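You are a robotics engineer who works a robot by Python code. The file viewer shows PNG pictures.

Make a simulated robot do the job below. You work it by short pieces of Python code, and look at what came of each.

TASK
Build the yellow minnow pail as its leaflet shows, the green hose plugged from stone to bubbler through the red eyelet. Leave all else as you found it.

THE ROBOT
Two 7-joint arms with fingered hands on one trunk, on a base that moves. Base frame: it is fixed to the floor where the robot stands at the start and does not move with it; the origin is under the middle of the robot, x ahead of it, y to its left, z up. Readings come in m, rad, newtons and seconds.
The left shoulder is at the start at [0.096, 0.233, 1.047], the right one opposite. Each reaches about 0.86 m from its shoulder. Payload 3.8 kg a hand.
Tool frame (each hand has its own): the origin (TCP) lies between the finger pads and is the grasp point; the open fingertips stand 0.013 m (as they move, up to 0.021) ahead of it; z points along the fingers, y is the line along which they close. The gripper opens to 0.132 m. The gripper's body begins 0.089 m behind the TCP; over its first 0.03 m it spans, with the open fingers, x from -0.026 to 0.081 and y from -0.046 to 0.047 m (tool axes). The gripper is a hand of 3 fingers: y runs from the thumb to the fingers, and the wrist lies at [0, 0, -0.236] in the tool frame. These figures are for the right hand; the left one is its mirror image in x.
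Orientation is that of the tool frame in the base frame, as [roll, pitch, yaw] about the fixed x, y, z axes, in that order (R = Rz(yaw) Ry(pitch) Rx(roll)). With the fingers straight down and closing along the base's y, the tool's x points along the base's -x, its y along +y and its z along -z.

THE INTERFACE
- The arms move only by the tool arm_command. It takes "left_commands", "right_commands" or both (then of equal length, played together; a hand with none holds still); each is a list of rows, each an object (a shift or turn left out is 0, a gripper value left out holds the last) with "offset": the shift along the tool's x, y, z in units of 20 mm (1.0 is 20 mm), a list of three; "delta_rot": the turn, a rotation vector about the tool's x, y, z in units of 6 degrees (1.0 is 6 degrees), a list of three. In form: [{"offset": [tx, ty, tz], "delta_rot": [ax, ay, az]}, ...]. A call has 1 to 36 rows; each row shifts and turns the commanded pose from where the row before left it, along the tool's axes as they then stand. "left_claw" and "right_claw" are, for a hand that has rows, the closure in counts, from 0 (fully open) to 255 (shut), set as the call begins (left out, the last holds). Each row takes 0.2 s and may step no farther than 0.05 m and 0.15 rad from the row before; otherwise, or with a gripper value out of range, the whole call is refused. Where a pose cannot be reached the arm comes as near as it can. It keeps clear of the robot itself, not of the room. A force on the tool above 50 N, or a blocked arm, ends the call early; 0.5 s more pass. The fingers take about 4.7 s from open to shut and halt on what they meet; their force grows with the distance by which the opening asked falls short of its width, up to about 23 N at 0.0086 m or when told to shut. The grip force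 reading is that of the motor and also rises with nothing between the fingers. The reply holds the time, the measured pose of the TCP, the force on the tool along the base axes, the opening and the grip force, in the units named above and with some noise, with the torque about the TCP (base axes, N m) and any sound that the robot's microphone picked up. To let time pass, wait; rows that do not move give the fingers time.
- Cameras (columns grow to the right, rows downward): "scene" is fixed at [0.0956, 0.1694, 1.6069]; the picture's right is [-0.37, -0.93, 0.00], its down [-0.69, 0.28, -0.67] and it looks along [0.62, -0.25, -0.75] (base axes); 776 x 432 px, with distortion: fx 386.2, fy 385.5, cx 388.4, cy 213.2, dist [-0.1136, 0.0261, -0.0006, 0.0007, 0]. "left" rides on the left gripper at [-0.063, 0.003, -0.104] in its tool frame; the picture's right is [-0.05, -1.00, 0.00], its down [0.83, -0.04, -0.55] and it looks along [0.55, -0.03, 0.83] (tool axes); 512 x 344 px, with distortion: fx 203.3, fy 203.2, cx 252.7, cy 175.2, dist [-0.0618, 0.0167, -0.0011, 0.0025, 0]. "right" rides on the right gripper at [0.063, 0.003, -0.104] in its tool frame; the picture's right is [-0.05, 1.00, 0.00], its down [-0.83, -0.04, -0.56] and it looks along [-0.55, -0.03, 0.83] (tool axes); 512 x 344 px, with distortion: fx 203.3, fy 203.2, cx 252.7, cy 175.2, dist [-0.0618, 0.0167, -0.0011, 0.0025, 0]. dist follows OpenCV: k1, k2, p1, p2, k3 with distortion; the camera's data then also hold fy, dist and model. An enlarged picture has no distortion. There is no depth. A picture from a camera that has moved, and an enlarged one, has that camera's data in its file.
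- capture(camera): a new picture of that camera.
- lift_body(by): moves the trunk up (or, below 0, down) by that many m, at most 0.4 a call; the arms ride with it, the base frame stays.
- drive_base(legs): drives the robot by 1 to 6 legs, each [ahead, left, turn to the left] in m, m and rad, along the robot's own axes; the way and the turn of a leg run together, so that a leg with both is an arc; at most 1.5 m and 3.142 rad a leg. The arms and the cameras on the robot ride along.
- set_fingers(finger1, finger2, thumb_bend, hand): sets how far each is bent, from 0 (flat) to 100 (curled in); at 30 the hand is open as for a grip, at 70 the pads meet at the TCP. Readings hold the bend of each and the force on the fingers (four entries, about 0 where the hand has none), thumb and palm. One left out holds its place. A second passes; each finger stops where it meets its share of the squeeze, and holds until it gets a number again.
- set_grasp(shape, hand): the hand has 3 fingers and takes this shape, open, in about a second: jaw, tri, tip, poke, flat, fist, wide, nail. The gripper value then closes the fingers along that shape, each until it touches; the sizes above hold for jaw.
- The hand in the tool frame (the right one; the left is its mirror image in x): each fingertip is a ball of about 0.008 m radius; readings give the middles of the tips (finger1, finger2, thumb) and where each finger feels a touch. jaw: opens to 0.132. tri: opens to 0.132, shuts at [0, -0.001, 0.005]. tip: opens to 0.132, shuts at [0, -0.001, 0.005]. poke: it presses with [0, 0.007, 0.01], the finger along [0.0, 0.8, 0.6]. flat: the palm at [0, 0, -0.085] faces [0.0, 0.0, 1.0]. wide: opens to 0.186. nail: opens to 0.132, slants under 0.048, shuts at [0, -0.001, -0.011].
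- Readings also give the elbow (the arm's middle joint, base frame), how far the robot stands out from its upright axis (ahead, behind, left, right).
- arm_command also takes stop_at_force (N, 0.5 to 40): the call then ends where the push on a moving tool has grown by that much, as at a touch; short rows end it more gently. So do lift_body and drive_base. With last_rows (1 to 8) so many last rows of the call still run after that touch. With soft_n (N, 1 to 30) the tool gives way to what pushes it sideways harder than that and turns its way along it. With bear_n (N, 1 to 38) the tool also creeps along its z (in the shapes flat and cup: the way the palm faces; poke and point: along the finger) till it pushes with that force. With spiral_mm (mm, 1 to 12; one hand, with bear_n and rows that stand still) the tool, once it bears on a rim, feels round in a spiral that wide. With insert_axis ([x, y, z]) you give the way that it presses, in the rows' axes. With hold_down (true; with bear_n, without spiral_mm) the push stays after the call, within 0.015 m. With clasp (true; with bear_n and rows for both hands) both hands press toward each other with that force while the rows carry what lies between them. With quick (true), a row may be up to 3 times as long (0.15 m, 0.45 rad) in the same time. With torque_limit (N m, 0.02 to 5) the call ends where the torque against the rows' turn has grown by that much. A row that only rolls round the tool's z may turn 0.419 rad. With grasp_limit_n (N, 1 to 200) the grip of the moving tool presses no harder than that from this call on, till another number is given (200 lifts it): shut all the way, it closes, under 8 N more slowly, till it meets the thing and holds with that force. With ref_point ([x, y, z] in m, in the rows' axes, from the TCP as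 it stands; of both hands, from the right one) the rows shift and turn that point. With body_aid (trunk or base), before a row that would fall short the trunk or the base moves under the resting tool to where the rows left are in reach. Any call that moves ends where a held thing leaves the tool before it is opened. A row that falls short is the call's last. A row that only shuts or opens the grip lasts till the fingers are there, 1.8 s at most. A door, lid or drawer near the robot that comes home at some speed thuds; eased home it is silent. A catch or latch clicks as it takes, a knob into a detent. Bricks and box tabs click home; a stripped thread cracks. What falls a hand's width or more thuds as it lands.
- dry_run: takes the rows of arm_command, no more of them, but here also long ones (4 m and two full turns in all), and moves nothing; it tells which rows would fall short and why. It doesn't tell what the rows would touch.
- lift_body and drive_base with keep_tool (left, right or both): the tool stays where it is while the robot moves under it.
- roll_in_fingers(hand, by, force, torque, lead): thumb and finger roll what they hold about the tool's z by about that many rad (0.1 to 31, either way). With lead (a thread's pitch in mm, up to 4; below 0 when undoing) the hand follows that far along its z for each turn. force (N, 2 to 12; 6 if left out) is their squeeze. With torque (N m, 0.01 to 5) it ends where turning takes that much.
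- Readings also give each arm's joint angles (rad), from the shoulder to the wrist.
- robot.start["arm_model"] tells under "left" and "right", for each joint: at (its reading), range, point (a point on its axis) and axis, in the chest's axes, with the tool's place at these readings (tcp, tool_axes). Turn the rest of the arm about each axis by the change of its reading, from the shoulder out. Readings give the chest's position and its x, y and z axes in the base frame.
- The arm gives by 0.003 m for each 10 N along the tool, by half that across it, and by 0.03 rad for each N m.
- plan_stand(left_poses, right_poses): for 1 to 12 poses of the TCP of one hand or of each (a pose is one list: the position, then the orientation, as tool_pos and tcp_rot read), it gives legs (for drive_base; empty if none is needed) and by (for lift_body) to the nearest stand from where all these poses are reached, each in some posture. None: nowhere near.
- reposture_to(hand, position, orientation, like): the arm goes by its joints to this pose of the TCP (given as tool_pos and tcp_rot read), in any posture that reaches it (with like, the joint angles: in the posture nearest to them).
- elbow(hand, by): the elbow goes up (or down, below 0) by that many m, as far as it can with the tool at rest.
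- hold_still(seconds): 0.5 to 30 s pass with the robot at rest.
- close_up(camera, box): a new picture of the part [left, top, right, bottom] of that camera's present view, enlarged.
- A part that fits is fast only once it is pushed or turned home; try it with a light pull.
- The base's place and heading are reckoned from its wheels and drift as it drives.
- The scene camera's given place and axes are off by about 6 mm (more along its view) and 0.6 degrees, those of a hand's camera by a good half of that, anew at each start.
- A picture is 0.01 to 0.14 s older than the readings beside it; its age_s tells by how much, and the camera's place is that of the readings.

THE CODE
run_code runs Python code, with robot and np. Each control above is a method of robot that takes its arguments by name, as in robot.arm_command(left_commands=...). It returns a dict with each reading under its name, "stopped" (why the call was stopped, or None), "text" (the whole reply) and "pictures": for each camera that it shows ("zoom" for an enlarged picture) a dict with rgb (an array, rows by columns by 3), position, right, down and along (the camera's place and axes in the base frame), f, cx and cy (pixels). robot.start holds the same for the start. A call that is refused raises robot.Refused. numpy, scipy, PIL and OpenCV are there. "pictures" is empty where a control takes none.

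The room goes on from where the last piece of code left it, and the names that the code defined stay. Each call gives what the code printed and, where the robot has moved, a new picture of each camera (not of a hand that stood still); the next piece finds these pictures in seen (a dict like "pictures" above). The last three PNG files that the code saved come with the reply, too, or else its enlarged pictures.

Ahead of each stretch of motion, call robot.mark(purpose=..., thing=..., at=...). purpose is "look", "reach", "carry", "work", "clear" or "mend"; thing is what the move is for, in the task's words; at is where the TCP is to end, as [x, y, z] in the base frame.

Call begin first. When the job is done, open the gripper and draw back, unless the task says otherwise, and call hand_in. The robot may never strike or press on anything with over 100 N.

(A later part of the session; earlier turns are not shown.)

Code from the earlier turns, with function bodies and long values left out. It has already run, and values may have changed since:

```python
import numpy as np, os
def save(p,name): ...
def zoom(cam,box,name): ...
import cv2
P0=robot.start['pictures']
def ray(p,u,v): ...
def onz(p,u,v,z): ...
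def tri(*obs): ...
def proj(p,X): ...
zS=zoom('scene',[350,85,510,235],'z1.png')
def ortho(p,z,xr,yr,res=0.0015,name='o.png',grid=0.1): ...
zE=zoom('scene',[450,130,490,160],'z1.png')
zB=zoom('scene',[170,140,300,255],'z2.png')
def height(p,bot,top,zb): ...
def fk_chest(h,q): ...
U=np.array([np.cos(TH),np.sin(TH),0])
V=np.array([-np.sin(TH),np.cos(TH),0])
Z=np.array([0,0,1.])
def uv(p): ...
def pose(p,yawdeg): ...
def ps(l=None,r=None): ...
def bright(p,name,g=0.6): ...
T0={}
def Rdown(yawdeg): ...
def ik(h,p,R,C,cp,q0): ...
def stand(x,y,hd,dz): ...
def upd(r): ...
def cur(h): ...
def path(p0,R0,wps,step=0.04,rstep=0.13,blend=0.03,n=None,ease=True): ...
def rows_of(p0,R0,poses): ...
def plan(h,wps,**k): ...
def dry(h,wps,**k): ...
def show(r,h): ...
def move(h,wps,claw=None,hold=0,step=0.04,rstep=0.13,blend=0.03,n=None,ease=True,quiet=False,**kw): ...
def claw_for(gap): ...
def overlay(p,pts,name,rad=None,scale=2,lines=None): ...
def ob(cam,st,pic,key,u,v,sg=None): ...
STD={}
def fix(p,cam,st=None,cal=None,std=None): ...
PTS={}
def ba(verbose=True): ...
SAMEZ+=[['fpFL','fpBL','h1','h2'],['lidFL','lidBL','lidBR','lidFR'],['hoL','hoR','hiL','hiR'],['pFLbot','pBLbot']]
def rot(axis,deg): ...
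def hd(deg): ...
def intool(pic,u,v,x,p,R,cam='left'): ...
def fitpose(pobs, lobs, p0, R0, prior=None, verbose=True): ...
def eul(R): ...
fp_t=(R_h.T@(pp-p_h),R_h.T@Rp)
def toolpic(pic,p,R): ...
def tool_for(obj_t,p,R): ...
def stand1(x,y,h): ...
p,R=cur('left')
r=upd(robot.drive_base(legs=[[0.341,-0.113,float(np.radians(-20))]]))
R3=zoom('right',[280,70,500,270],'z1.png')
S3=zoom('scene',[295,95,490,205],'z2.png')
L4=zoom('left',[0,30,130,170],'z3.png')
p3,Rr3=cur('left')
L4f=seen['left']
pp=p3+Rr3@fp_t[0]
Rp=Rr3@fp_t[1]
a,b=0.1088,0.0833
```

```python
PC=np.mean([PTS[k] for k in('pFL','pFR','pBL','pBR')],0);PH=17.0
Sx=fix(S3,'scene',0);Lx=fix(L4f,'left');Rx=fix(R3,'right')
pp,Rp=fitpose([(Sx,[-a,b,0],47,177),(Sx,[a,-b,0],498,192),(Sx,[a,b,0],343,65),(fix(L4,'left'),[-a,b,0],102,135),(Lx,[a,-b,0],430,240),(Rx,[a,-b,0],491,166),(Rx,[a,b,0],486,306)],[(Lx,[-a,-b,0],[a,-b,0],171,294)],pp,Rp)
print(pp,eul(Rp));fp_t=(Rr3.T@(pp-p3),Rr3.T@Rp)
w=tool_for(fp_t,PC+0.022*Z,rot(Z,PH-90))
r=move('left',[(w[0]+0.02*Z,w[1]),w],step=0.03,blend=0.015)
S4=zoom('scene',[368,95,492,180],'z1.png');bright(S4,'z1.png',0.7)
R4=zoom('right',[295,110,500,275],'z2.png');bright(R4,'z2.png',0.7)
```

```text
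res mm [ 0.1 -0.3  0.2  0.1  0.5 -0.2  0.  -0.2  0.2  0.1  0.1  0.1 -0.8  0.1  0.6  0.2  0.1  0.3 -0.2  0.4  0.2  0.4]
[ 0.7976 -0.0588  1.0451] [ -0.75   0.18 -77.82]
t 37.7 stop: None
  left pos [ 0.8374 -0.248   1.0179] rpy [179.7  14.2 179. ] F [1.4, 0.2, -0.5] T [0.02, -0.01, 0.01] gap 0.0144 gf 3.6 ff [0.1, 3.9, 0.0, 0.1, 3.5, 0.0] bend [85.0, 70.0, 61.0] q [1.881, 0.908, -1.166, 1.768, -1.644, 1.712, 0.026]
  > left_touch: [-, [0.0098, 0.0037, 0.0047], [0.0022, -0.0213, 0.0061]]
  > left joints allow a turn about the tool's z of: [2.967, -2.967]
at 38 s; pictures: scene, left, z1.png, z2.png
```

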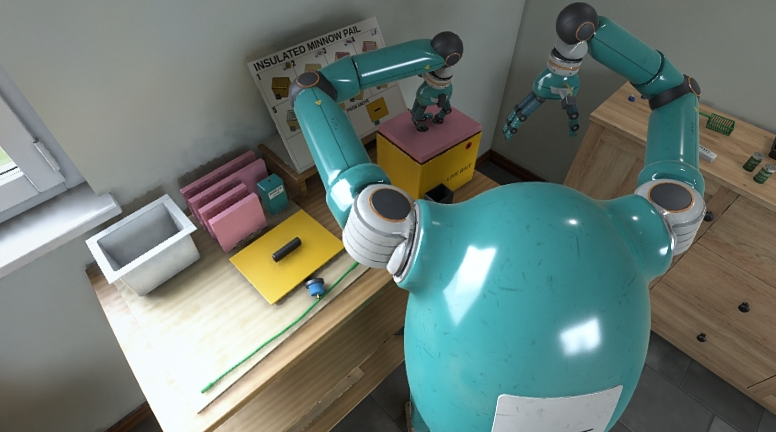

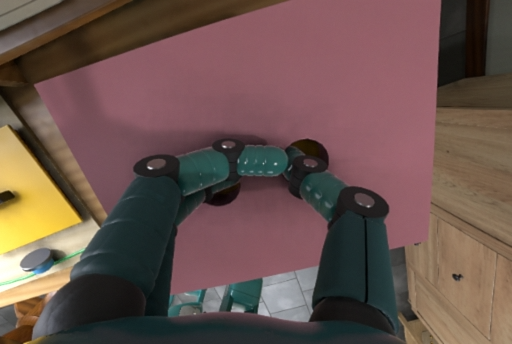

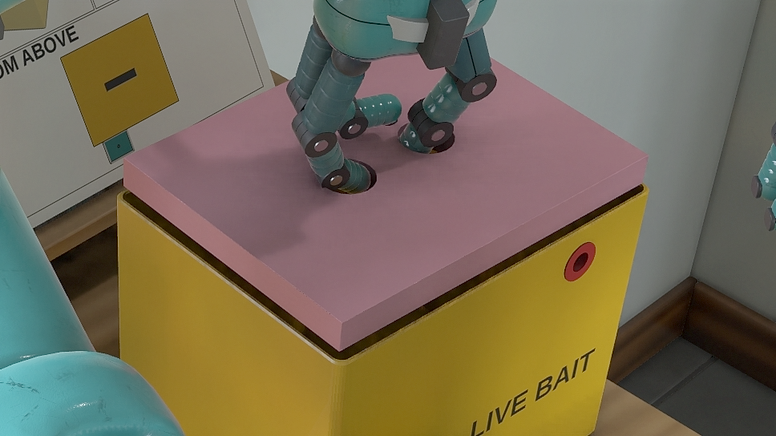

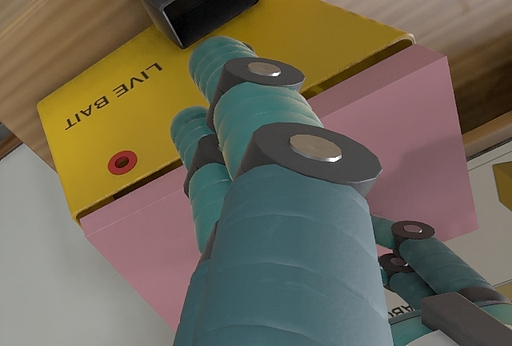

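```python
def rect(p,c,heading,z,half=(0.11,0.135),res=0.0003,g=0.7):
    # top-down view: up = heading, left = heading+90
    A=hd(heading);B=hd(heading+90)
    us=np.arange(half[0],-half[0],-res);vs=np.arange(half[1],-half[1],-res)
    Uu,Vv=np.meshgrid(us,vs,indexing='ij')
    pts=np.array([c[0],c[1],z])+Uu.reshape(-1,1)*A+Vv.reshape(-1,1)*B
    D=pts-p['position'];cc=np.stack([D@p['right'],D@p['down'],D@p['along']],1);x=cc[:,0]/cc[:,2];y=cc[:,1]/cc[:,2]
    if p.get('dist') is not None:
        k1,k2,p1_,p2_,k3=p['dist'];r2=x*x+y*y;f=1+k1*r2+k2*r2*r2
        x,y=x*f+2*p1_*x*y+p2_*(r2+2*x*x),y*f+p1_*(r2+2*y*y)+2*p2_*x*y
    im=cv2.remap(p['rgb'],(x*p['f']+p['cx']).reshape(Uu.shape).astype('f4'),(y*p.get('fy',p['f'])+p['cy']).reshape(Uu.shape).astype('f4'),cv2.INTER_CUBIC)
    return (255*(im/255.)**g).astype('u1'),us,vs
im,us,vs=rect(fix(T0['pail'],'scene',0),PC,PH,PC[2]);save(im,'o1.png')
def prof(im,us,vs,axis,fixed,lo,hi,wd=0.01):
    g=im.astype(float)
    if axis=='u': m=np.abs(vs-fixed)<wd;pr=g[:,m].mean(1);c=us
    else: m=np.abs(us-fixed)<wd;pr=g[m].mean(0);c=vs
    d=np.linalg.norm(np.gradient(pr,axis=0),axis=1);k=[i for i in range(1,len(c)-1) if lo<c[i]<hi and d[i]>=d[i-1] and d[i]>=d[i+1] and d[i]>2.5]
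    return [(round(float(c[i])*1000,1),int(d[i])) for i in k]
for f_ in(0.085,0,-0.09):print('v',f_,'back',prof(im,us,vs,'u',f_,0.075,0.097),'front',prof(im,us,vs,'u',f_,-0.097,-0.075))
for f_ in(0.06,0,-0.06):print('u',f_,'left',prof(im,us,vs,'v',f_,0.1,0.122),'right',prof(im,us,vs,'v',f_,-0.122,-0.1))
p4,R4t=cur('left');Sx=fix(S4,'scene',0);Rx=fix(R4,'right');t=-0.0155
pp,Rp=fitpose([(Sx,[-a,b,0],124,157),(Sx,[a,-b,0],649,158),(Sx,[-a,-b,0],342,321),(Sx,[-a,-b,t],340,352),(Sx,[-a,b,t],124,185),(Sx,[a,-b,t],643,185),(Rx,[a,-b,0],85,238),(Rx,[-a,-b,0],446,56),(Rx,[-a,b,0],479,229),(Rx,[-a,-b,t],417,44),(Rx,[a,-b,t],80,220)],[],p4+R4t@fp_t[0],R4t@fp_t[1])
def pf(x): x=np.array(x)-PC;return np.array([x@hd(PH),x@hd(PH+90),x[2]])
print(pf(pp),eul(Rp),pf(p4+R4t@fp_t[0]),eul(R4t@fp_t[1]))
```

```text
v 0.085 back [(96.8, 3), (95.6, 3), (89.9, 8), (88.4, 26), (85.1, 13)] front [(-83.5, 10), (-84.7, 54), (-85.9, 11), (-88.0, 13), (-89.2, 3)]
v 0 back [(88.4, 10), (85.4, 16), (83.6, 3)] front [(-83.5, 7), (-84.7, 41), (-86.2, 12), (-88.0, 11), (-89.2, 2)]
v -0.09 back [(88.4, 17), (87.2, 9), (85.4, 19), (83.6, 4)] front [(-83.5, 10), (-84.7, 30), (-86.5, 3), (-87.7, 13), (-89.2, 3)]
u 0.06 left [(114.3, 3), (113.1, 22), (111.6, 12), (109.8, 19), (108.6, 5)] right [(-108.9, 2), (-110.4, 13), (-113.4, 14)]
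u 0 left [(114.3, 3), (113.1, 25), (111.6, 13), (109.8, 33), (108.6, 6)] right [(-108.9, 2), (-110.4, 15), (-112.2, 3), (-113.7, 11)]
u -0.06 left [(114.3, 5), (113.1, 37), (111.6, 24), (109.8, 52), (108.6, 10)] right [(-108.9, 6), (-110.4, 24), (-112.2, 6), (-114.0, 6)]
res mm [-0.5 -1.  -0.2 -0.   0.2 -0.2 -0.7 -1.3 -0.   0.3  1.3 -0.5  0.   0.5 -0.2  0.6  1.2 -0.4  0.5 -1.7  0.6 -0.  -0.3 -0.3 -0.3  0.3 -0.1 -0.6  0.5 -0.1  0.9
 -0.1  1. ]
[-0.0001 -0.      0.0219] [  0.47   0.49 -73.27] [0.0007 0.002  0.023 ] [  0.14  -0.04 -73.23]
at 38 s; pictures: o1.png
```

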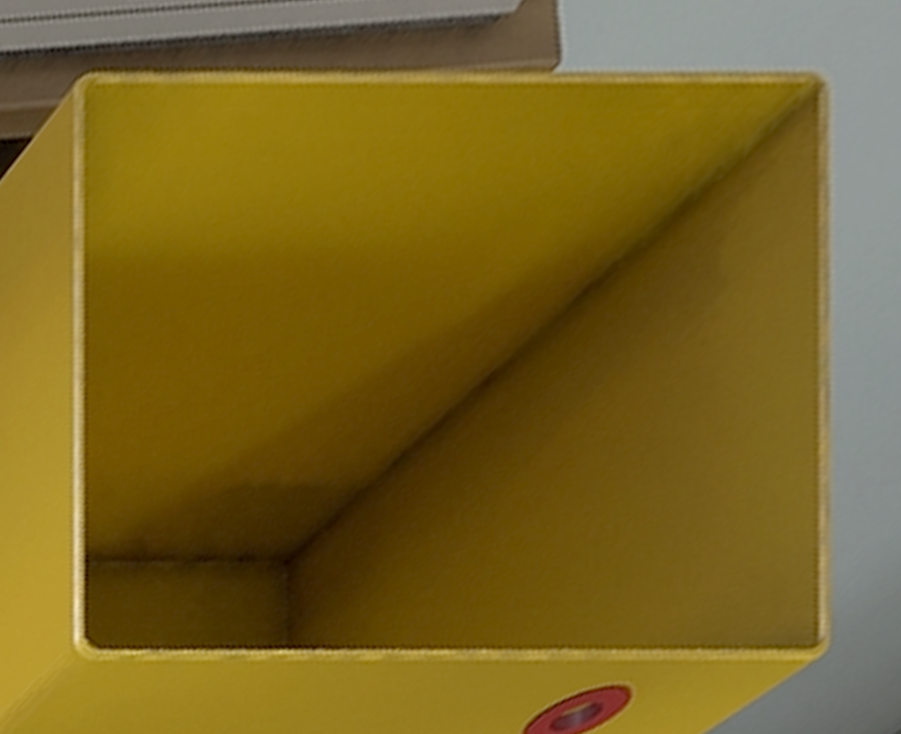

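```python
PC=PC+0.0003*hd(PH)-0.0003*hd(PH+90)
PA=hd(PH);PB=hd(PH+90)
fp_t=(R4t.T@(pp-p4),R4t.T@Rp)
w=tool_for(fp_t,PC+0.017*Z,rot(Z,PH-90))
r=move('left',[w,(w[0]-0.176*Z,None)],step=0.01,blend=0.002,stop_at_force=2.5)
print(r['left_fingertips'])
```

```text
t 45.5 stop: stopped in row 20 (left hand): the force on the tool changed by as much as was asked; the commanded pose now lies on the row's line, as far along as the tool got
  left pos [ 0.8391 -0.2489  0.8399] rpy [-179.9   13.9  179.6] F [0.4, -0.4, 0.2] T [0.03, -0.02, -0.02] gap 0.0144 gf 4.9 ff [0.1, 6.5, 0.0, 0.0, 3.7, 0.1] bend [85.0, 70.0, 61.0] q [1.604, 0.824, -1.319, 1.773, -1.944, 1.47, 0.099]
  > left_touch: [-, [0.011, 0.0032, 0.0032], [0.0019, -0.0224, 0.0077]]
  > left joints allow a turn about the tool's z of: [3.142, -3.316]
  > stopped in row 20 (left hand): the force on the tool changed by as much as was asked; the commanded pose now lies on the row's line, as far along as the tool got
[[-0.0124, -0.0137, -0.0174], [0.0119, 0.0086, 0.0042], [-0.0004, -0.0283, 0.0056]]
at 46 s; pictures: scene, left
```

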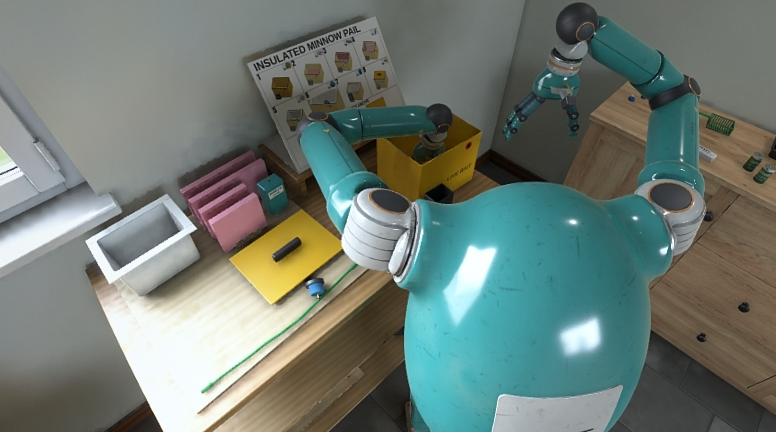

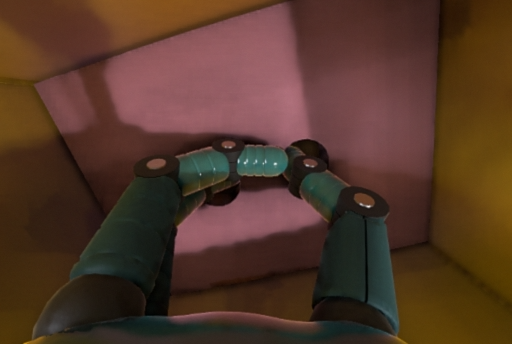

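```python
p,R=cur('left');ZF=(p+R@fp_t[0])[2];print('floor top',ZF)
robot.mark(purpose='clear',thing='pink floor panel',at=[float(p[0]),float(p[1]),1.03])
r=upd(robot.set_fingers(finger2=65,thumb_bend=56.5,hand='left'));show(r,'left');print(r['left_fingertips'])
Sx=fix(T0['tb'],'scene',0)
print('baseboard foot',[uv(onz(Sx,*q,0.0)) for q in [(441,58),(375,110)]])
Rx=fix(seen['right'] if 'right' in seen else robot.capture(camera='right')['pictures']['right'],'right')
print('baseboard R',[uv(onz(Rx,*q,0.0)) for q in [(217,221),(279,175)]])
Sx=fix(T0['liner2'],'scene',0)
print('bench back-left',uv(onz(Sx,148,316,0.8205)))
Sx=fix(zB,'scene',0)
PAN={}
for n,c in dict(s1=[(291,305),(303,318),(480,212),(467,201)],s2=[(251,265),(263,277),(438,176),(426,166)],l1=[(213,228),(224,240),(503,82),(491,73)],l2=[(178,190),(188,201),(468,52),(457,44)]).items():
    q=np.array([onz(Sx,*a_,0.9386) for a_ in c]);PAN[n]=q.mean(0);print(n,uv(q.mean(0)),np.linalg.norm(q[1]-q[2]),np.linalg.norm(q[0]-q[1]),np.degrees(np.arctan2(*(q[2]+q[3]-q[1]-q[0])[[0,1]]*[1,-1])))
Sx=fix(P0['scene'],'scene',0)
print('leaflet bottom',tri((fix(zB,'scene',0),636,131),(fix(L4,'left'),303,70)))
print('leaflet',[uv(onz(Sx,*q,0.9)) for q in [(298,173),(408,111)]],[uv(onz(Sx,*q,1.14)) for q in [(246,64),(374,16)]])
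```

```text
floor top 0.8381791174752445
t 46.8 stop: None
  left pos [ 0.8376 -0.2502  0.8431] rpy [180.   13.9 179.6] F [0.8, -1.3, 4.5] T [0.14, 0.08, 0.0] gap 0.0185 gf 2.1 ff [0.0, 3.9, 0.1, 0.0, 0.0, 0.0] bend [85.0, 66.0, 45.0] q [1.606, 0.822, -1.319, 1.773, -1.944, 1.471, 0.099]
  > left_touch: [-, [0.0144, 0.0367, -0.0042], -]
[[-0.0124, -0.0137, -0.0174], [0.0123, 0.0161, 0.0037], [0.0005, -0.0361, 0.0041]]
baseboard foot [array([ 0.9759, -1.7308,  0.    ]), array([ 0.98  , -1.5984,  0.    ])]
baseboard R [array([ 0.9766, -1.7139,  0.    ]), array([ 1.0195, -1.0339, -0.    ])]
bench back-left [1.0661 0.2775 0.8205]
s1 [ 0.8471 -0.0805  0.9386] 0.12835319259897257 0.015138171519021729 23.83711941185596
s2 [ 0.8967 -0.0804  0.9386] 0.12822691333754002 0.015128559855035051 23.864759045407418
l1 [ 0.9465 -0.1236  0.9386] 0.2168919433200039 0.01539666562308567 24.716870434895203
l2 [ 0.9955 -0.125   0.9386] 0.21777337183951428 0.014804134558353605 23.7851090131173
leaflet bottom (array([0.8947, 0.0947, 0.9131]), [0.0011, 0.0011])
leaflet [array([ 0.8694, -0.2869,  0.9   ]), array([ 0.8505, -0.7211,  0.9   ])] [array([ 1.0704, -0.3166,  1.14  ]), array([ 1.0533, -0.7737,  1.14  ])]
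at 47 s; pictures: scene, left
```

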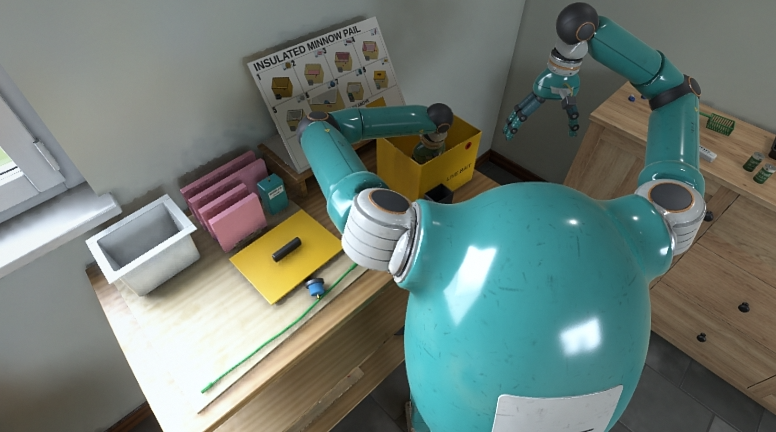

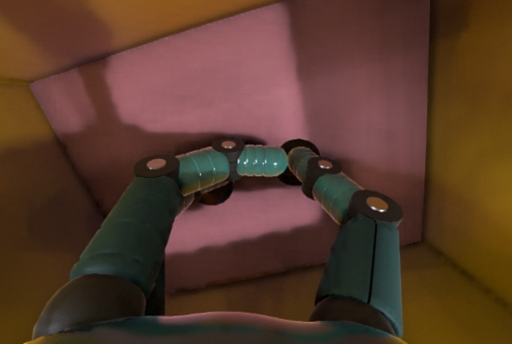

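```python
Sx=fix(T0['rack2'],'scene',0)
print('bench back',[uv(onz(Sx,*q,0.8205)) for q in [(203,272),(220,260)]],'riser',[uv(onz(Sx,*q,0.905)) for q in [(473,25),(622,152)]],'board',uv(onz(Sx,221,277,0.829)))
Sx=fix(P0['scene'],'scene',0)
print('front edge',[uv(onz(Sx,*q,0.8205)) for q in [(208,427),(400,268)]],uv(onz(fix(R3,'right'),54,131,0.8205)))
p,R=cur('left')
Rl=Rdown(114)
d=dry('left',[(p+0.21*Z,R),(PAN['l1']+0.09*Z-0.02*U,Rl)])
```

```text
bench back [array([ 1.0487, -0.0017,  0.8205]), array([ 1.051 , -0.0169,  0.8205])] riser [array([ 1.052 , -0.2746,  0.905 ]), array([ 0.8399, -0.2647,  0.905 ])] board [ 1.0242 -0.0074  0.829 ]
front edge [array([0.5117, 0.233 , 0.8205]), array([ 0.4942, -0.2905,  0.8205])] [ 0.4619 -0.7084  0.8205]
every row is in reach
left fingertips at the last pose, as now bent (base frame): [[0.904, 0.286, 1.04], [0.886, 0.252, 1.019], [0.929, 0.284, 1.018]]
at 47 s; pictures: scene
```

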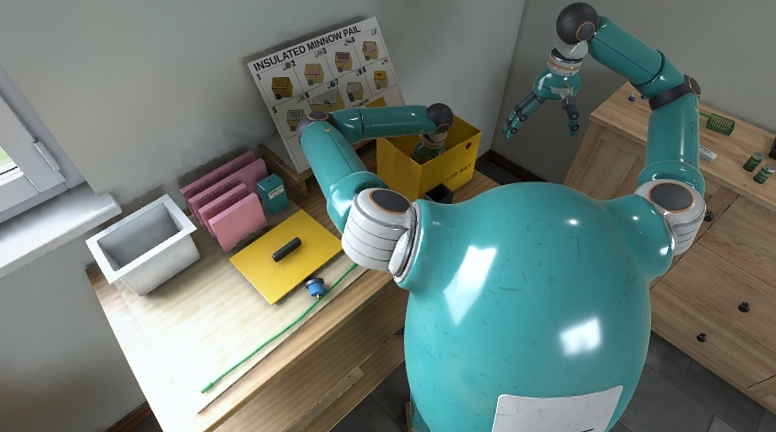

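```python
def W(u,v,z): return u*U+v*V+z*Z
p,R=cur('left')
r=move('left',[(p+0.05*Z,R)],step=0.02)
robot.mark(purpose='reach',thing='long pink wall panel',at=[float(x) for x in PAN['l1']-0.006*Z])
Rl=Rdown(114.7)
p,R=cur('left')
r=move('left',[(np.r_[p[:2],1.045],R),(W(0.73,-0.22,1.04),Rdown(90)),(PAN['l1']+0.06*Z-0.03*U,Rl),(PAN['l1']+0.035*Z,Rl)],claw=claw_for(0.028),blend=0.04)
print(r['left_shape'],r['left_fingertips'])
L5=zoom('left',[150,0,370,344],'z1.png');S5=zoom('scene',[170,120,300,240],'z2.png');S5p=zoom('scene',[365,95,495,222],'z3.png');bright(S5p,'z3.png',0.7)
```

```text
t 48.0 stop: None
  left pos [ 0.8377 -0.2482  0.8911] rpy [-179.6   13.7  179.7] F [-0.2, 0.2, -1.3] T [0.01, -0.02, 0.03] gap 0.0154 gf 0.1 ff [0.1, 0.0, 0.1, 0.0, 0.0, 0.0] bend [85.0, 65.0, 56.0] q [1.67, 0.862, -1.264, 1.806, -1.855, 1.538, 0.086]
  > left joints allow a turn about the tool's z of: [3.142, -3.142]
t 53.4 stop: None
  left pos [0.9135 0.2738 0.9738] rpy [-180.    -0.2  -65.1] F [-0.4, 0.7, 0.1] T [0.07, -0.02, -0.01] gap 0.0284 gf 0.1 ff [0.0, 0.0, 0.1, 0.0, 0.0, 0.0] bend [62.0, 62.0, 62.0] q [1.396, 1.864, -1.225, 1.333, -1.257, 1.484, 0.614]
  > left joints allow a turn about the tool's z of: [3.491, -2.269]
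tip [[-0.0118, 0.0218, 0.0057], [0.0117, 0.0225, 0.0058], [0.0004, -0.0224, 0.0041]]
at 53 s; pictures: scene, left, z1.png, z2.png, z3.png
```

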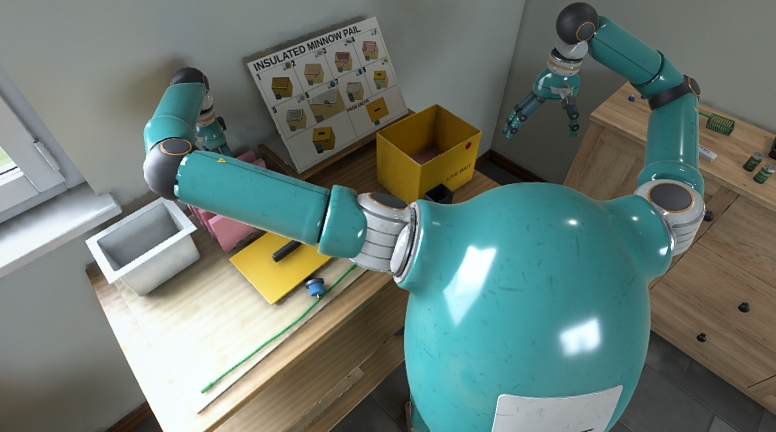

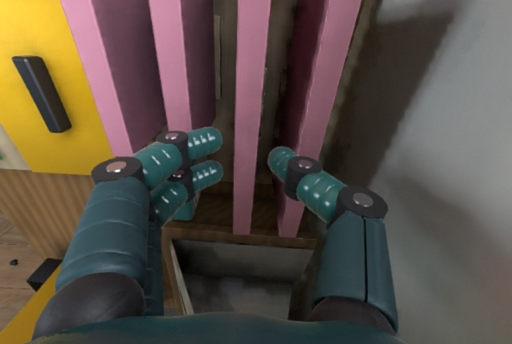

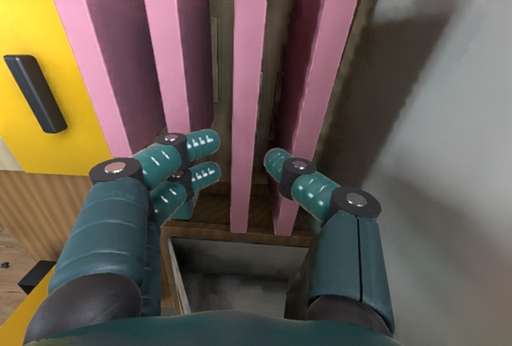

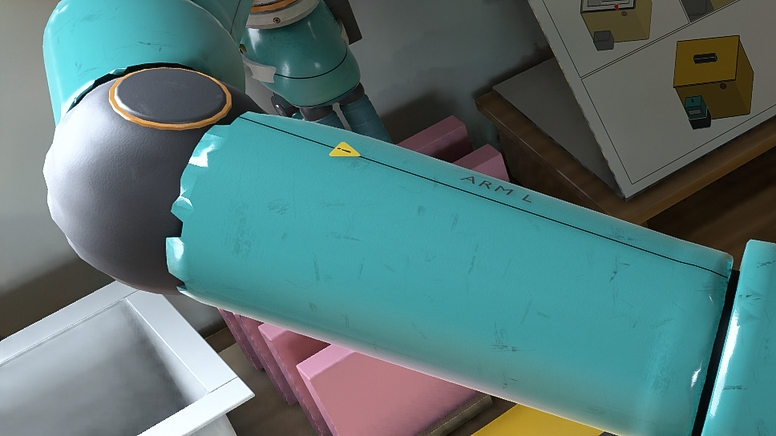

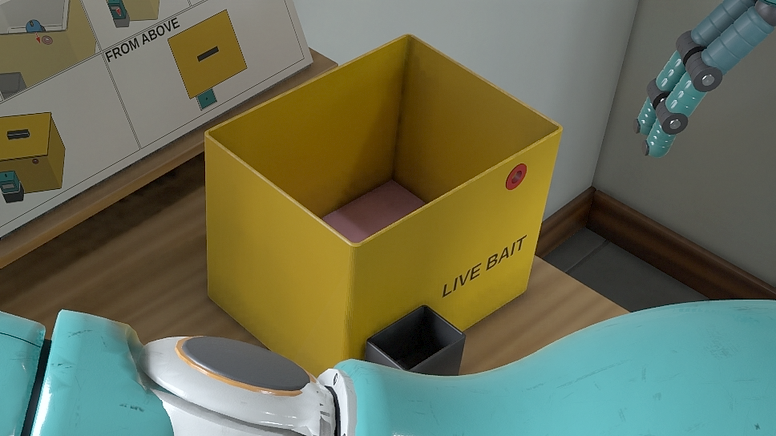

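```python
def pailcheck(pic):
    im,us,vs=rect(fix(pic,'scene',0),PC,PH,PC[2])
    def best(l): return max(l,key=lambda x:x[1])[0] if l else None
    print('front inner',[best(prof(im,us,vs,'u',f_,-0.1,-0.07)) for f_ in(0.085,0,-0.09)],'left inner',[prof(im,us,vs,'v',f_,0.1,0.122) for f_ in(0.06,-0.06)])
pailcheck(S5p);pailcheck(T0['pail'])
Lx=fix(L5,'left')
print([uv(onz(Lx,*q,0.9386)) for q in [(230,232),(247,233),(235,1),(267,1),(274,234),(291,235)]])
for n,a_,b_ in [('l1FR',(503,82),(230,232)),('l1BR',(491,73),(247,233)),('l2FR',(468,52),(274,234)),('l2BR',(457,44),(291,235))]:
    x,e=tri((fix(zB,'scene',0),*a_),(Lx,*b_));print(n,uv(x),e)
    ob('scene',0,zB,n,*a_);ob('left',1,L5,n,*b_)
SAMEZ[4]+=['l1FR','l1BR','l2FR','l2BR']
```

```text
front inner [-85.0, -84.7, -84.7] left inner [[(115.5, 2), (114.3, 17), (112.8, 5), (111.0, 28), (109.8, 6)], [(115.5, 4), (114.3, 29), (112.5, 19), (111.0, 29), (109.8, 11)]]
front inner [-85.0, -85.0, -85.0] left inner [[(114.6, 3), (113.4, 22), (111.9, 12), (110.1, 18), (108.9, 5)], [(114.6, 5), (113.4, 37), (111.9, 24), (110.1, 52), (108.9, 10)]]
[array([ 0.936 , -0.2317,  0.9386]), array([ 0.9548, -0.2322,  0.9386]), array([ 0.9369, -0.0401,  0.9386]), array([ 0.9546, -0.039 ,  0.9386]), array([ 0.9849, -0.232 ,  0.9386]), array([ 1.0041, -0.2324,  0.9386])]
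l1FR [ 0.9364 -0.23    0.941 ] [0.0008, 0.0008]
l1BR [ 0.9548 -0.2318  0.9388] [0.0001, 0.0001]
l2FR [ 0.9853 -0.2324  0.9395] [0.0011, 0.0011]
l2BR [ 1.0049 -0.2349  0.9363] [0.0002, 0.0002]
at 53 s; pictures: none, as the robot has not moved
```

```python
PC=PC+0.001*PB+0.0002*PA
g=W(0.9458,-0.1236,0.9326)
r=move('left',[(g,Rdown(114.3))],claw=claw_for(0.025),step=0.012,stop_at_force=4)
r=move('left',[],claw=255,hold=4,grasp_limit_n=10);print(r['left_fingertips'])
```

```text
t 55.3 stop: None
  left pos [0.9133 0.2749 0.9337] rpy [-180.    -0.2  -65.7] F [-0.6, 0.8, 0.8] T [-0.02, 0.0, -0.03] gap 0.026 gf 0.1 ff [0.0, 0.1, 0.0, 0.0, 0.1, 0.1] bend [63.0, 62.0, 62.0] q [1.321, 1.848, -1.262, 1.354, -1.237, 1.368, 0.606]
  > left joints allow a turn about the tool's z of: [3.491, -2.269]
t 57.1 stop: None
  left pos [0.9134 0.275  0.9339] rpy [-180.    -0.2  -65.7] F [0.0, -0.5, 0.1] T [-0.05, -0.02, 0.01] gap 0.0155 gf 10.4 ff [3.8, 5.0, 0.0, 0.0, 8.7, 0.0] bend [66.0, 66.0, 65.0] q [1.321, 1.848, -1.262, 1.354, -1.237, 1.368, 0.606]
  > left_touch: [[-0.0117, 0.009, 0.005], [0.0112, 0.0091, 0.0047], [-0.0004, -0.0088, 0.0041]]
  > left joints allow a turn about the tool's z of: [3.491, -2.269]
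[[-0.0118, 0.0138, 0.005], [0.0124, 0.014, 0.0051], [-0.0005, -0.0158, 0.0042]]
at 57 s; pictures: scene, left
```

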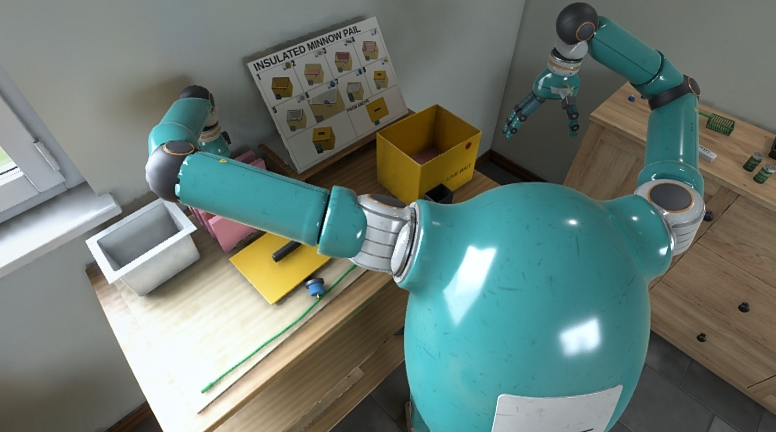

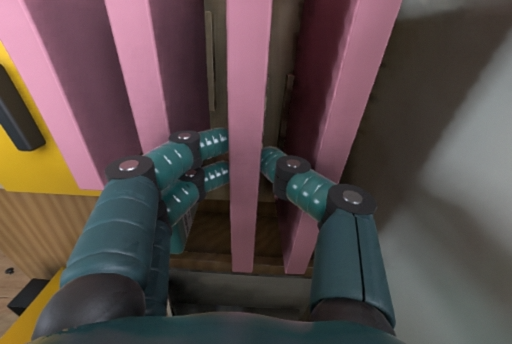

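```python
HP=0.11
def tiltR(O,al,yaw): return rot(np.cross(O,Z),al)@Rdown(yaw)
def wallpose(O,dW,al,yaw,back=0.019,top_t=-0.0047):
    R=tiltR(O,al,yaw);s_,c_=np.sin(np.radians(al)),np.cos(np.radians(al))
    c0=np.r_[PC[:2],ZF]+(dW-back)*O
    return c0+0.009*(c_*O+s_*Z)+(HP+top_t)*(-s_*O+c_*Z),R,c0
pw,Rw,c0=wallpose(PA,0.085,38,PH+90);print(pf(pw),Rw[:,2]@PA)
p,R=cur('left')
hov=pw+(PC[2]+0.010-ZF)*Z-0.01*PA
wps=[(p+0.13*Z,R),(W(0.78,-0.15,1.09),Rdown(112)),(W(0.67,-0.33,1.115),tiltR(PA,20,PH+92)),(hov,Rw)]
d=dry('left',wps+[(pw,Rw),(pw+0.05*PA+0.02*Z,Rw)])
robot.mark(purpose='carry',thing='long pink wall panel',at=[float(x) for x in pw])
if 'every row' in d['text']:
    r=move('left',wps,step=0.035,blend=0.03)
    S6=zoom('scene',[368,70,492,180],'z1.png');bright(S6,'z1.png',0.7)
    R6=zoom('right',[295,130,512,300],'z2.png');bright(R6,'z2.png',0.7)
```

```text
[ 0.0083  0.     -0.0675] 0.6156614753256583
every row is in reach
left fingertips at the last pose, as now bent (base frame): [[0.872, -0.229, 0.929], [0.88, -0.252, 0.929], [0.898, -0.234, 0.949]]
t 62.2 stop: None
  left pos [ 0.8277 -0.2556  1.0874] rpy [-142.3    0.5  -73.2] F [0.1, -0.8, -0.4] T [0.0, 0.0, -0.04] gap 0.0156 gf 10.2 ff [4.0, 4.8, 0.0, 0.0, 8.7, 0.0] bend [66.0, 66.0, 65.0] q [2.328, 0.805, -1.569, 1.845, -1.651, 1.737, 2.103]
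  > left_touch: [[-0.0123, 0.0094, 0.0043], [0.0112, 0.0093, 0.0046], [-0.0002, -0.0088, 0.0041]]
  > left joints allow a turn about the tool's z of: [5.061, -0.873]
at 62 s; pictures: scene, left, z1.png, z2.png
```

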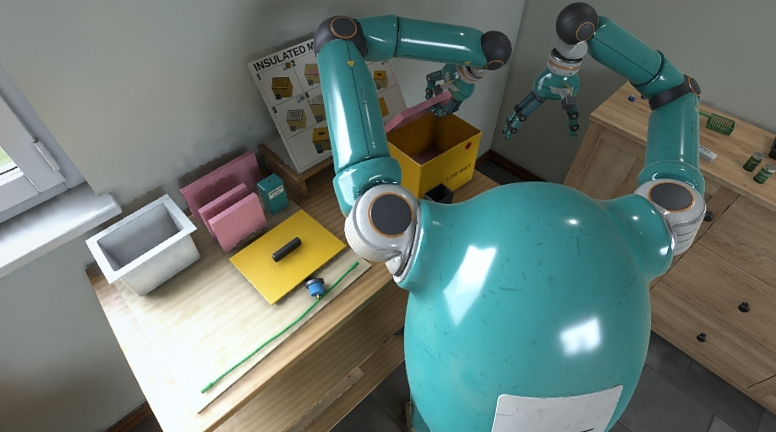

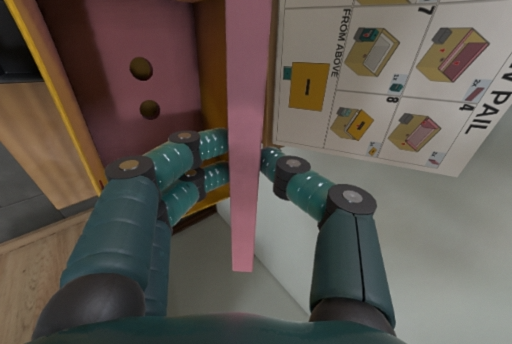

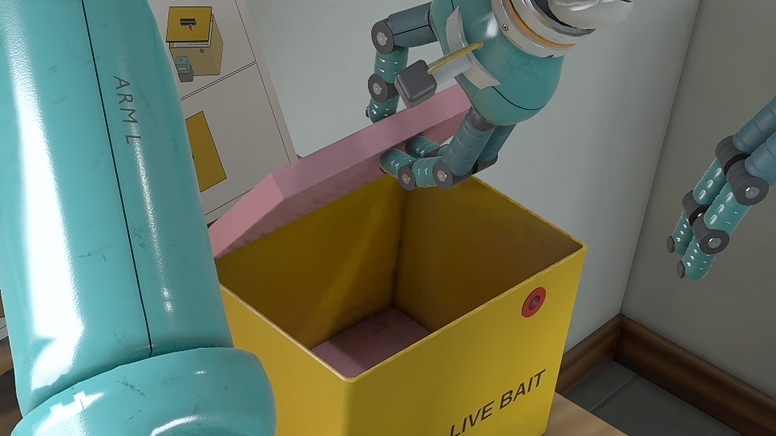

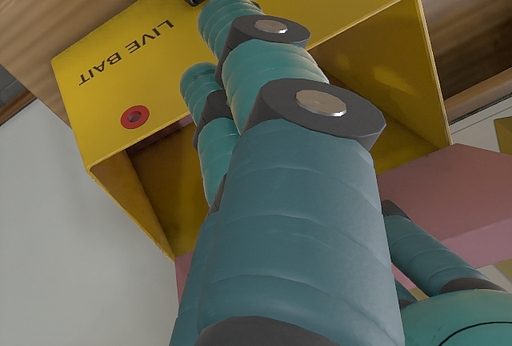

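```python
def boxlines(p,R,lo,hi):
    c=lambda i,j,k:p+R@np.array([(lo,hi)[i][0],(lo,hi)[j][1],(lo,hi)[k][2]])
    return [[c(0,0,k),c(1,0,k),c(1,1,k),c(0,1,k),c(0,0,k)] for k in(0,1)]+[[c(i,j,0),c(i,j,1)] for i in(0,1) for j in(0,1)]
def rimlines(): return boxlines(PC,rot(Z,PH),[-0.085,-0.11,0],[0.085,0.11,0])[:1]
def br(p,g=0.7): q=dict(p);q['rgb']=(255*(p['rgb']/255.)**g).astype('u1');return q
p,R=cur('left')
Ls=boxlines(p,R,[-0.108,-0.009,-0.0047],[0.108,0.009,HP-0.0047])+rimlines()
overlay(br(fix(S6,'scene',0)),[],'o1.png',lines=Ls,scale=2);overlay(br(fix(R6,'right')),[],'o2.png',lines=Ls)
Lx=toolpic(fix(seen['left'],'left'),p,R);print([onz(Lx,*q,-0.0047) for q in[(232,271),(252,272)]])
z=zoom('left',[275,0,512,180],'z1.png');bright(z,'z1.png',0.8)
```

```text
[array([ 0.1157,  0.0081, -0.0047]), array([ 0.1163, -0.0103, -0.0047])]
at 62 s; pictures: o1.png, o2.png, z1.png
```

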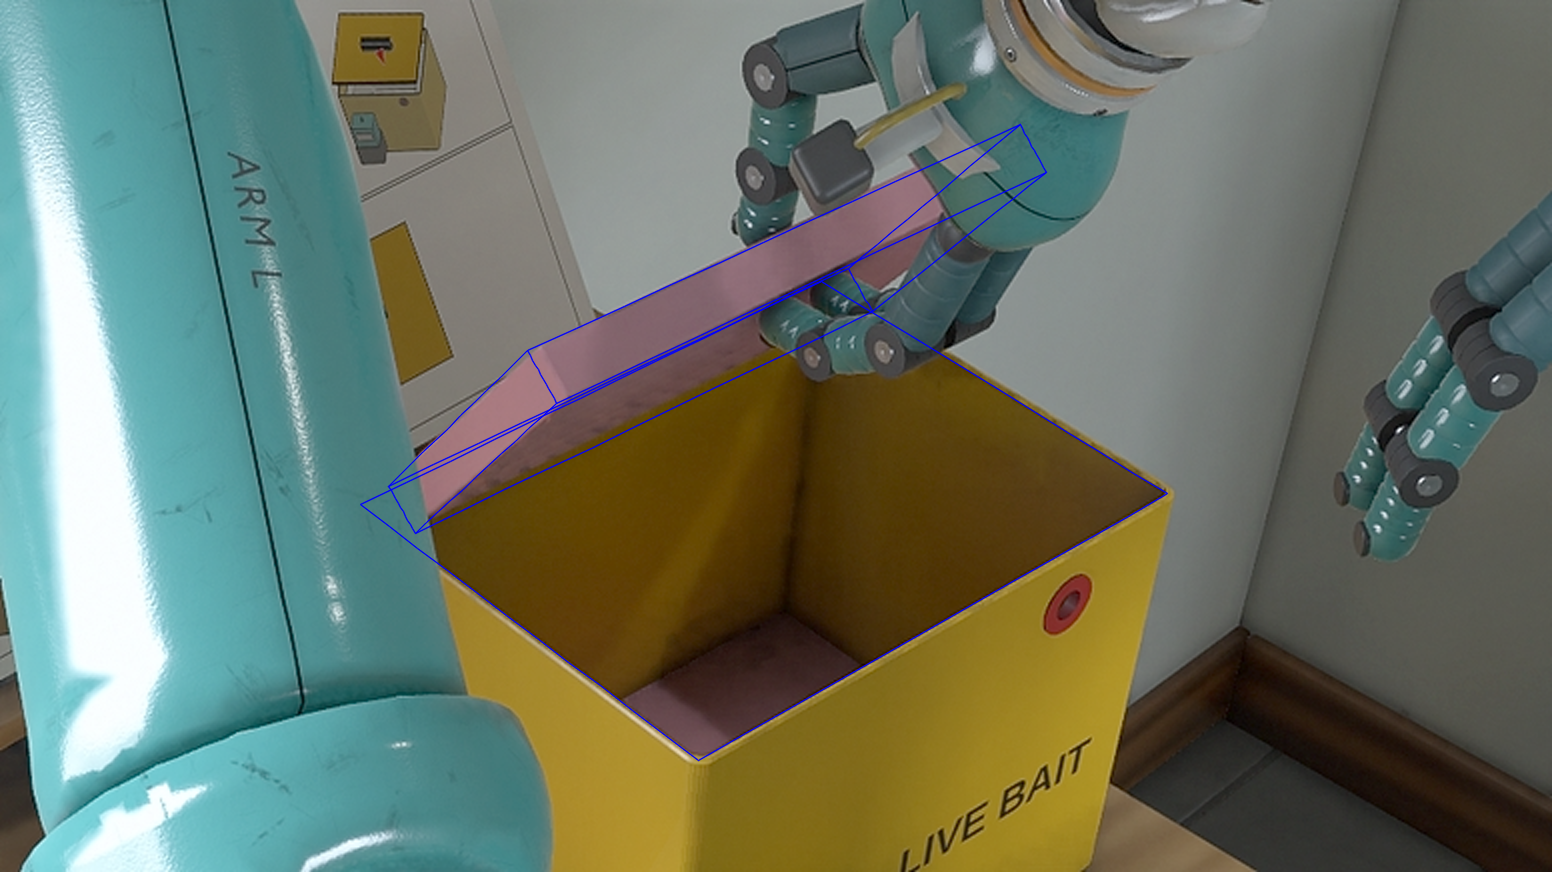

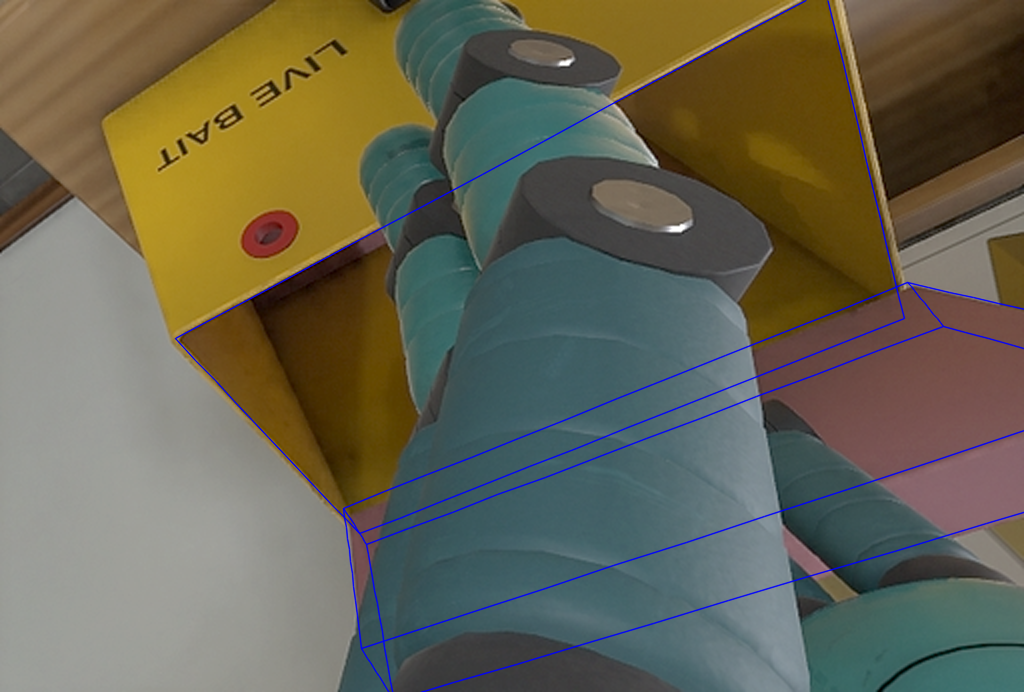

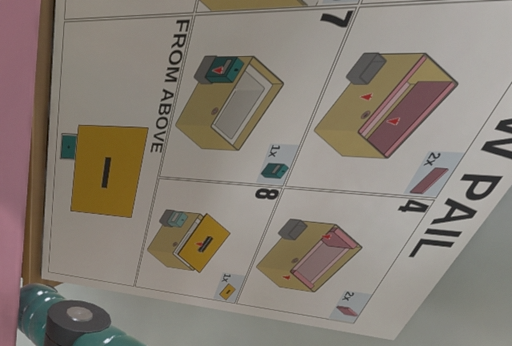

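```python
Sx=fix(S6,'scene',0);Rx=fix(R6,'right');Lx=fix(seen['left'],'left');e=0.108;t=0.009
pp,Rp=fitpose([(Sx,[-e,-t,0],271.5,173),(Sx,[-e,t,0],284,199),(Rx,[-e,t,HP],455,143),(Rx,[e,t,HP],175,256),(Lx,[e,t,0],232,271),(Lx,[e,-t,0],252,272)],
 [(Sx,[-e,-t,0],[-e,-t,HP],209,228),(Sx,[-e,-t,0],[e,-t,0],457,84),(Rx,[-e,t,0],[-e,t,HP],511,157),(Rx,[e,t,0],[e,t,HP],180,298),(Lx,[-e,t,0],[e,t,0],226,1),(Lx,[-e,-t,0],[e,-t,0],271,1)],p+R@np.array([0,0,-0.0047]),R)
print(R.T@(pp-p),eul(R.T@Rp))
for m in([-e,t,HP],[e,t,HP],[-e,t,0],[e,t,0]):print(pf(pp+Rp@np.array(m)))
```

```text
res mm [-0.5  0.5 -1.   0.1  0.   0.1 -1.1  0.2 -1.3  1.   1.3  1.9 -0.5 -0.2 -0.3 -0.5 -0.1 -0.5  0.1 -0.2  1.6 -2.   0.5 -0.3]
[ 0.0011  0.0001 -0.009 ] [ 0.88 -0.51 -0.63]
[0.0527 0.1097 0.0095]
[ 0.0552 -0.1062  0.0078]
[-0.0159  0.1083  0.0955]
[-0.0135 -0.1077  0.0937]
at 62 s; pictures: none, as the robot has not moved
```

```python
for HP in(0.110,0.112,0.114):
  pp,Rp=fitpose([(Sx,[-e,-t,0],271.5,173),(Sx,[-e,t,0],284,199),(Rx,[-e,t,HP],455,143),(Rx,[e,t,HP],175,256),(Lx,[e,t,0],232,271),(Lx,[e,-t,0],252,272)],
 [(Sx,[-e,-t,0],[-e,-t,HP],209,228),(Sx,[-e,-t,0],[e,-t,0],457,84),(Rx,[-e,t,0],[-e,t,HP],511,157),(Rx,[e,t,0],[e,t,HP],180,298),(Lx,[-e,t,0],[e,t,0],226,1),(Lx,[-e,-t,0],[e,-t,0],271,1)],p+R@np.array([0,0,-0.0047]),R)
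  print(HP,R.T@(pp-p),eul(R.T@Rp))
  if HP==0.112: pan_t=(R.T@(pp-p),R.T@Rp)
HP=0.112
ptop,Rw,c0=wallpose(PA,0.085,38,PH+90,top_t=0)
pw,Rt=tool_for(pan_t,ptop,Rw)
r=move('left',[(pw+(PC[2]+0.006-ZF)*Z-0.009*PA,Rt),(pw+0.03*Z,Rt),(pw-0.005*Z,Rt)],step=0.01,blend=0.003,stop_at_force=2.0)
p,R=cur('left');print(pf(p)-pf(pw))
```

```text
res mm [-0.5  0.5 -1.   0.1  0.   0.1 -1.1  0.2 -1.3  1.   1.3  1.9 -0.5 -0.2 -0.3 -0.5 -0.1 -0.5  0.1 -0.2  1.6 -2.   0.5 -0.3]
0.11 [ 0.0011  0.0001 -0.009 ] [ 0.88 -0.51 -0.63]
res mm [-0.4  0.5 -0.9  0.1 -0.   0.2 -0.7  0.  -1.   0.8  1.   1.6 -0.4 -0.1 -0.2 -0.4 -0.  -0.5  0.4 -0.2  1.6 -1.8  0.5 -0.3]
0.112 [ 0.001   0.0001 -0.0092] [ 1.12 -0.54 -0.66]
res mm [-0.4  0.5 -0.9  0.2 -0.   0.3 -0.4 -0.1 -0.7  0.6  0.8  1.2 -0.3 -0.1 -0.2 -0.2  0.  -0.4  0.7 -0.3  1.5 -1.7  0.6 -0.2]
0.114 [ 0.001   0.0001 -0.0095] [ 1.35 -0.56 -0.69]
t 69.2 stop: stopped in row 18 (left hand): the force on the tool changed by as much as was asked; the commanded pose now lies on the row's line, as far along as the tool got
  left pos [ 0.8382 -0.2528  0.938 ] rpy [-143.4   -0.1  -73.9] F [0.0, -0.2, 0.2] T [0.0, 0.01, -0.03] gap 0.0156 gf 9.8 ff [4.3, 4.3, 0.1, 0.1, 8.5, 0.3] bend [66.0, 66.0, 65.0] q [2.087, 0.73, -1.71, 1.901, -1.908, 1.574, 2.274]
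  > left_touch: [[-0.0123, 0.0085, 0.0044], [0.0111, 0.0078, 0.0049], [-0.0002, -0.0105, 0.0036]]
  > left joints allow a turn about the tool's z of: [5.236, -0.873]
  > stopped in row 18 (left hand): the force on the tool changed by as much as was asked; the commanded pose now lies on the row's line, as far along as the tool got
[-0.001   0.0001  0.0133]
at 69 s; pictures: scene, left
```

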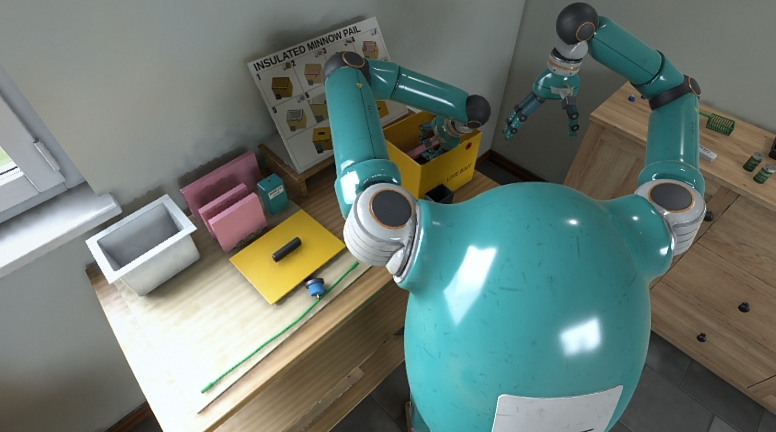

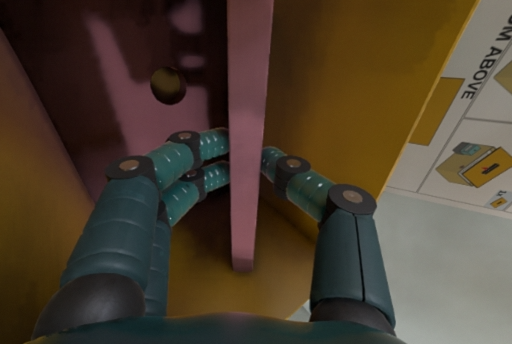

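```python
ptop,Rw,c0=wallpose(PA,0.085,32,PH+90,top_t=0)
pw,Rt=tool_for(pan_t,ptop,Rw)
r=move('left',[(pw+0.008*Z,Rt),(pw-0.005*Z,Rt)],step=0.004,rstep=0.03,blend=0.002,stop_at_force=2.0)
p,R=cur('left');print(pf(p)-pf(pw))
S7=zoom('scene',[368,85,492,200],'z1.png');bright(S7,'z1.png',0.7);pailcheck(S7)
```

```text
t 71.1 stop: stopped in row 7 (left hand): the force on the tool changed by as much as was asked; the commanded pose now lies on the row's line, as far along as the tool got
  left pos [ 0.8471 -0.251   0.9357] rpy [-148.5   -0.1  -74. ] F [0.5, -0.9, -0.2] T [0.0, 0.0, 0.01] gap 0.0157 gf 10.7 ff [4.7, 4.6, 0.0, 0.0, 9.3, 0.0] bend [66.0, 66.0, 65.0] q [2.061, 0.778, -1.679, 1.859, -1.859, 1.518, 2.182]
  > left_touch: [[-0.0122, 0.0091, 0.0038], [0.0116, 0.0092, 0.0048], [-0.0002, -0.0093, 0.0042]]
  > left joints allow a turn about the tool's z of: [5.236, -0.873]
  > stopped in row 7 (left hand): the force on the tool changed by as much as was asked; the commanded pose now lies on the row's line, as far along as the tool got
[-0.0013 -0.0008  0.0056]
front inner [-85.9, -85.9, -86.2] left inner [[(120.9, 3), (119.1, 2), (113.1, 14), (111.9, 7), (110.1, 36), (108.9, 10)], [(115.2, 2), (113.1, 36), (111.6, 38), (109.8, 53), (108.6, 8)]]
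at 71 s; pictures: scene, left, z1.png
```

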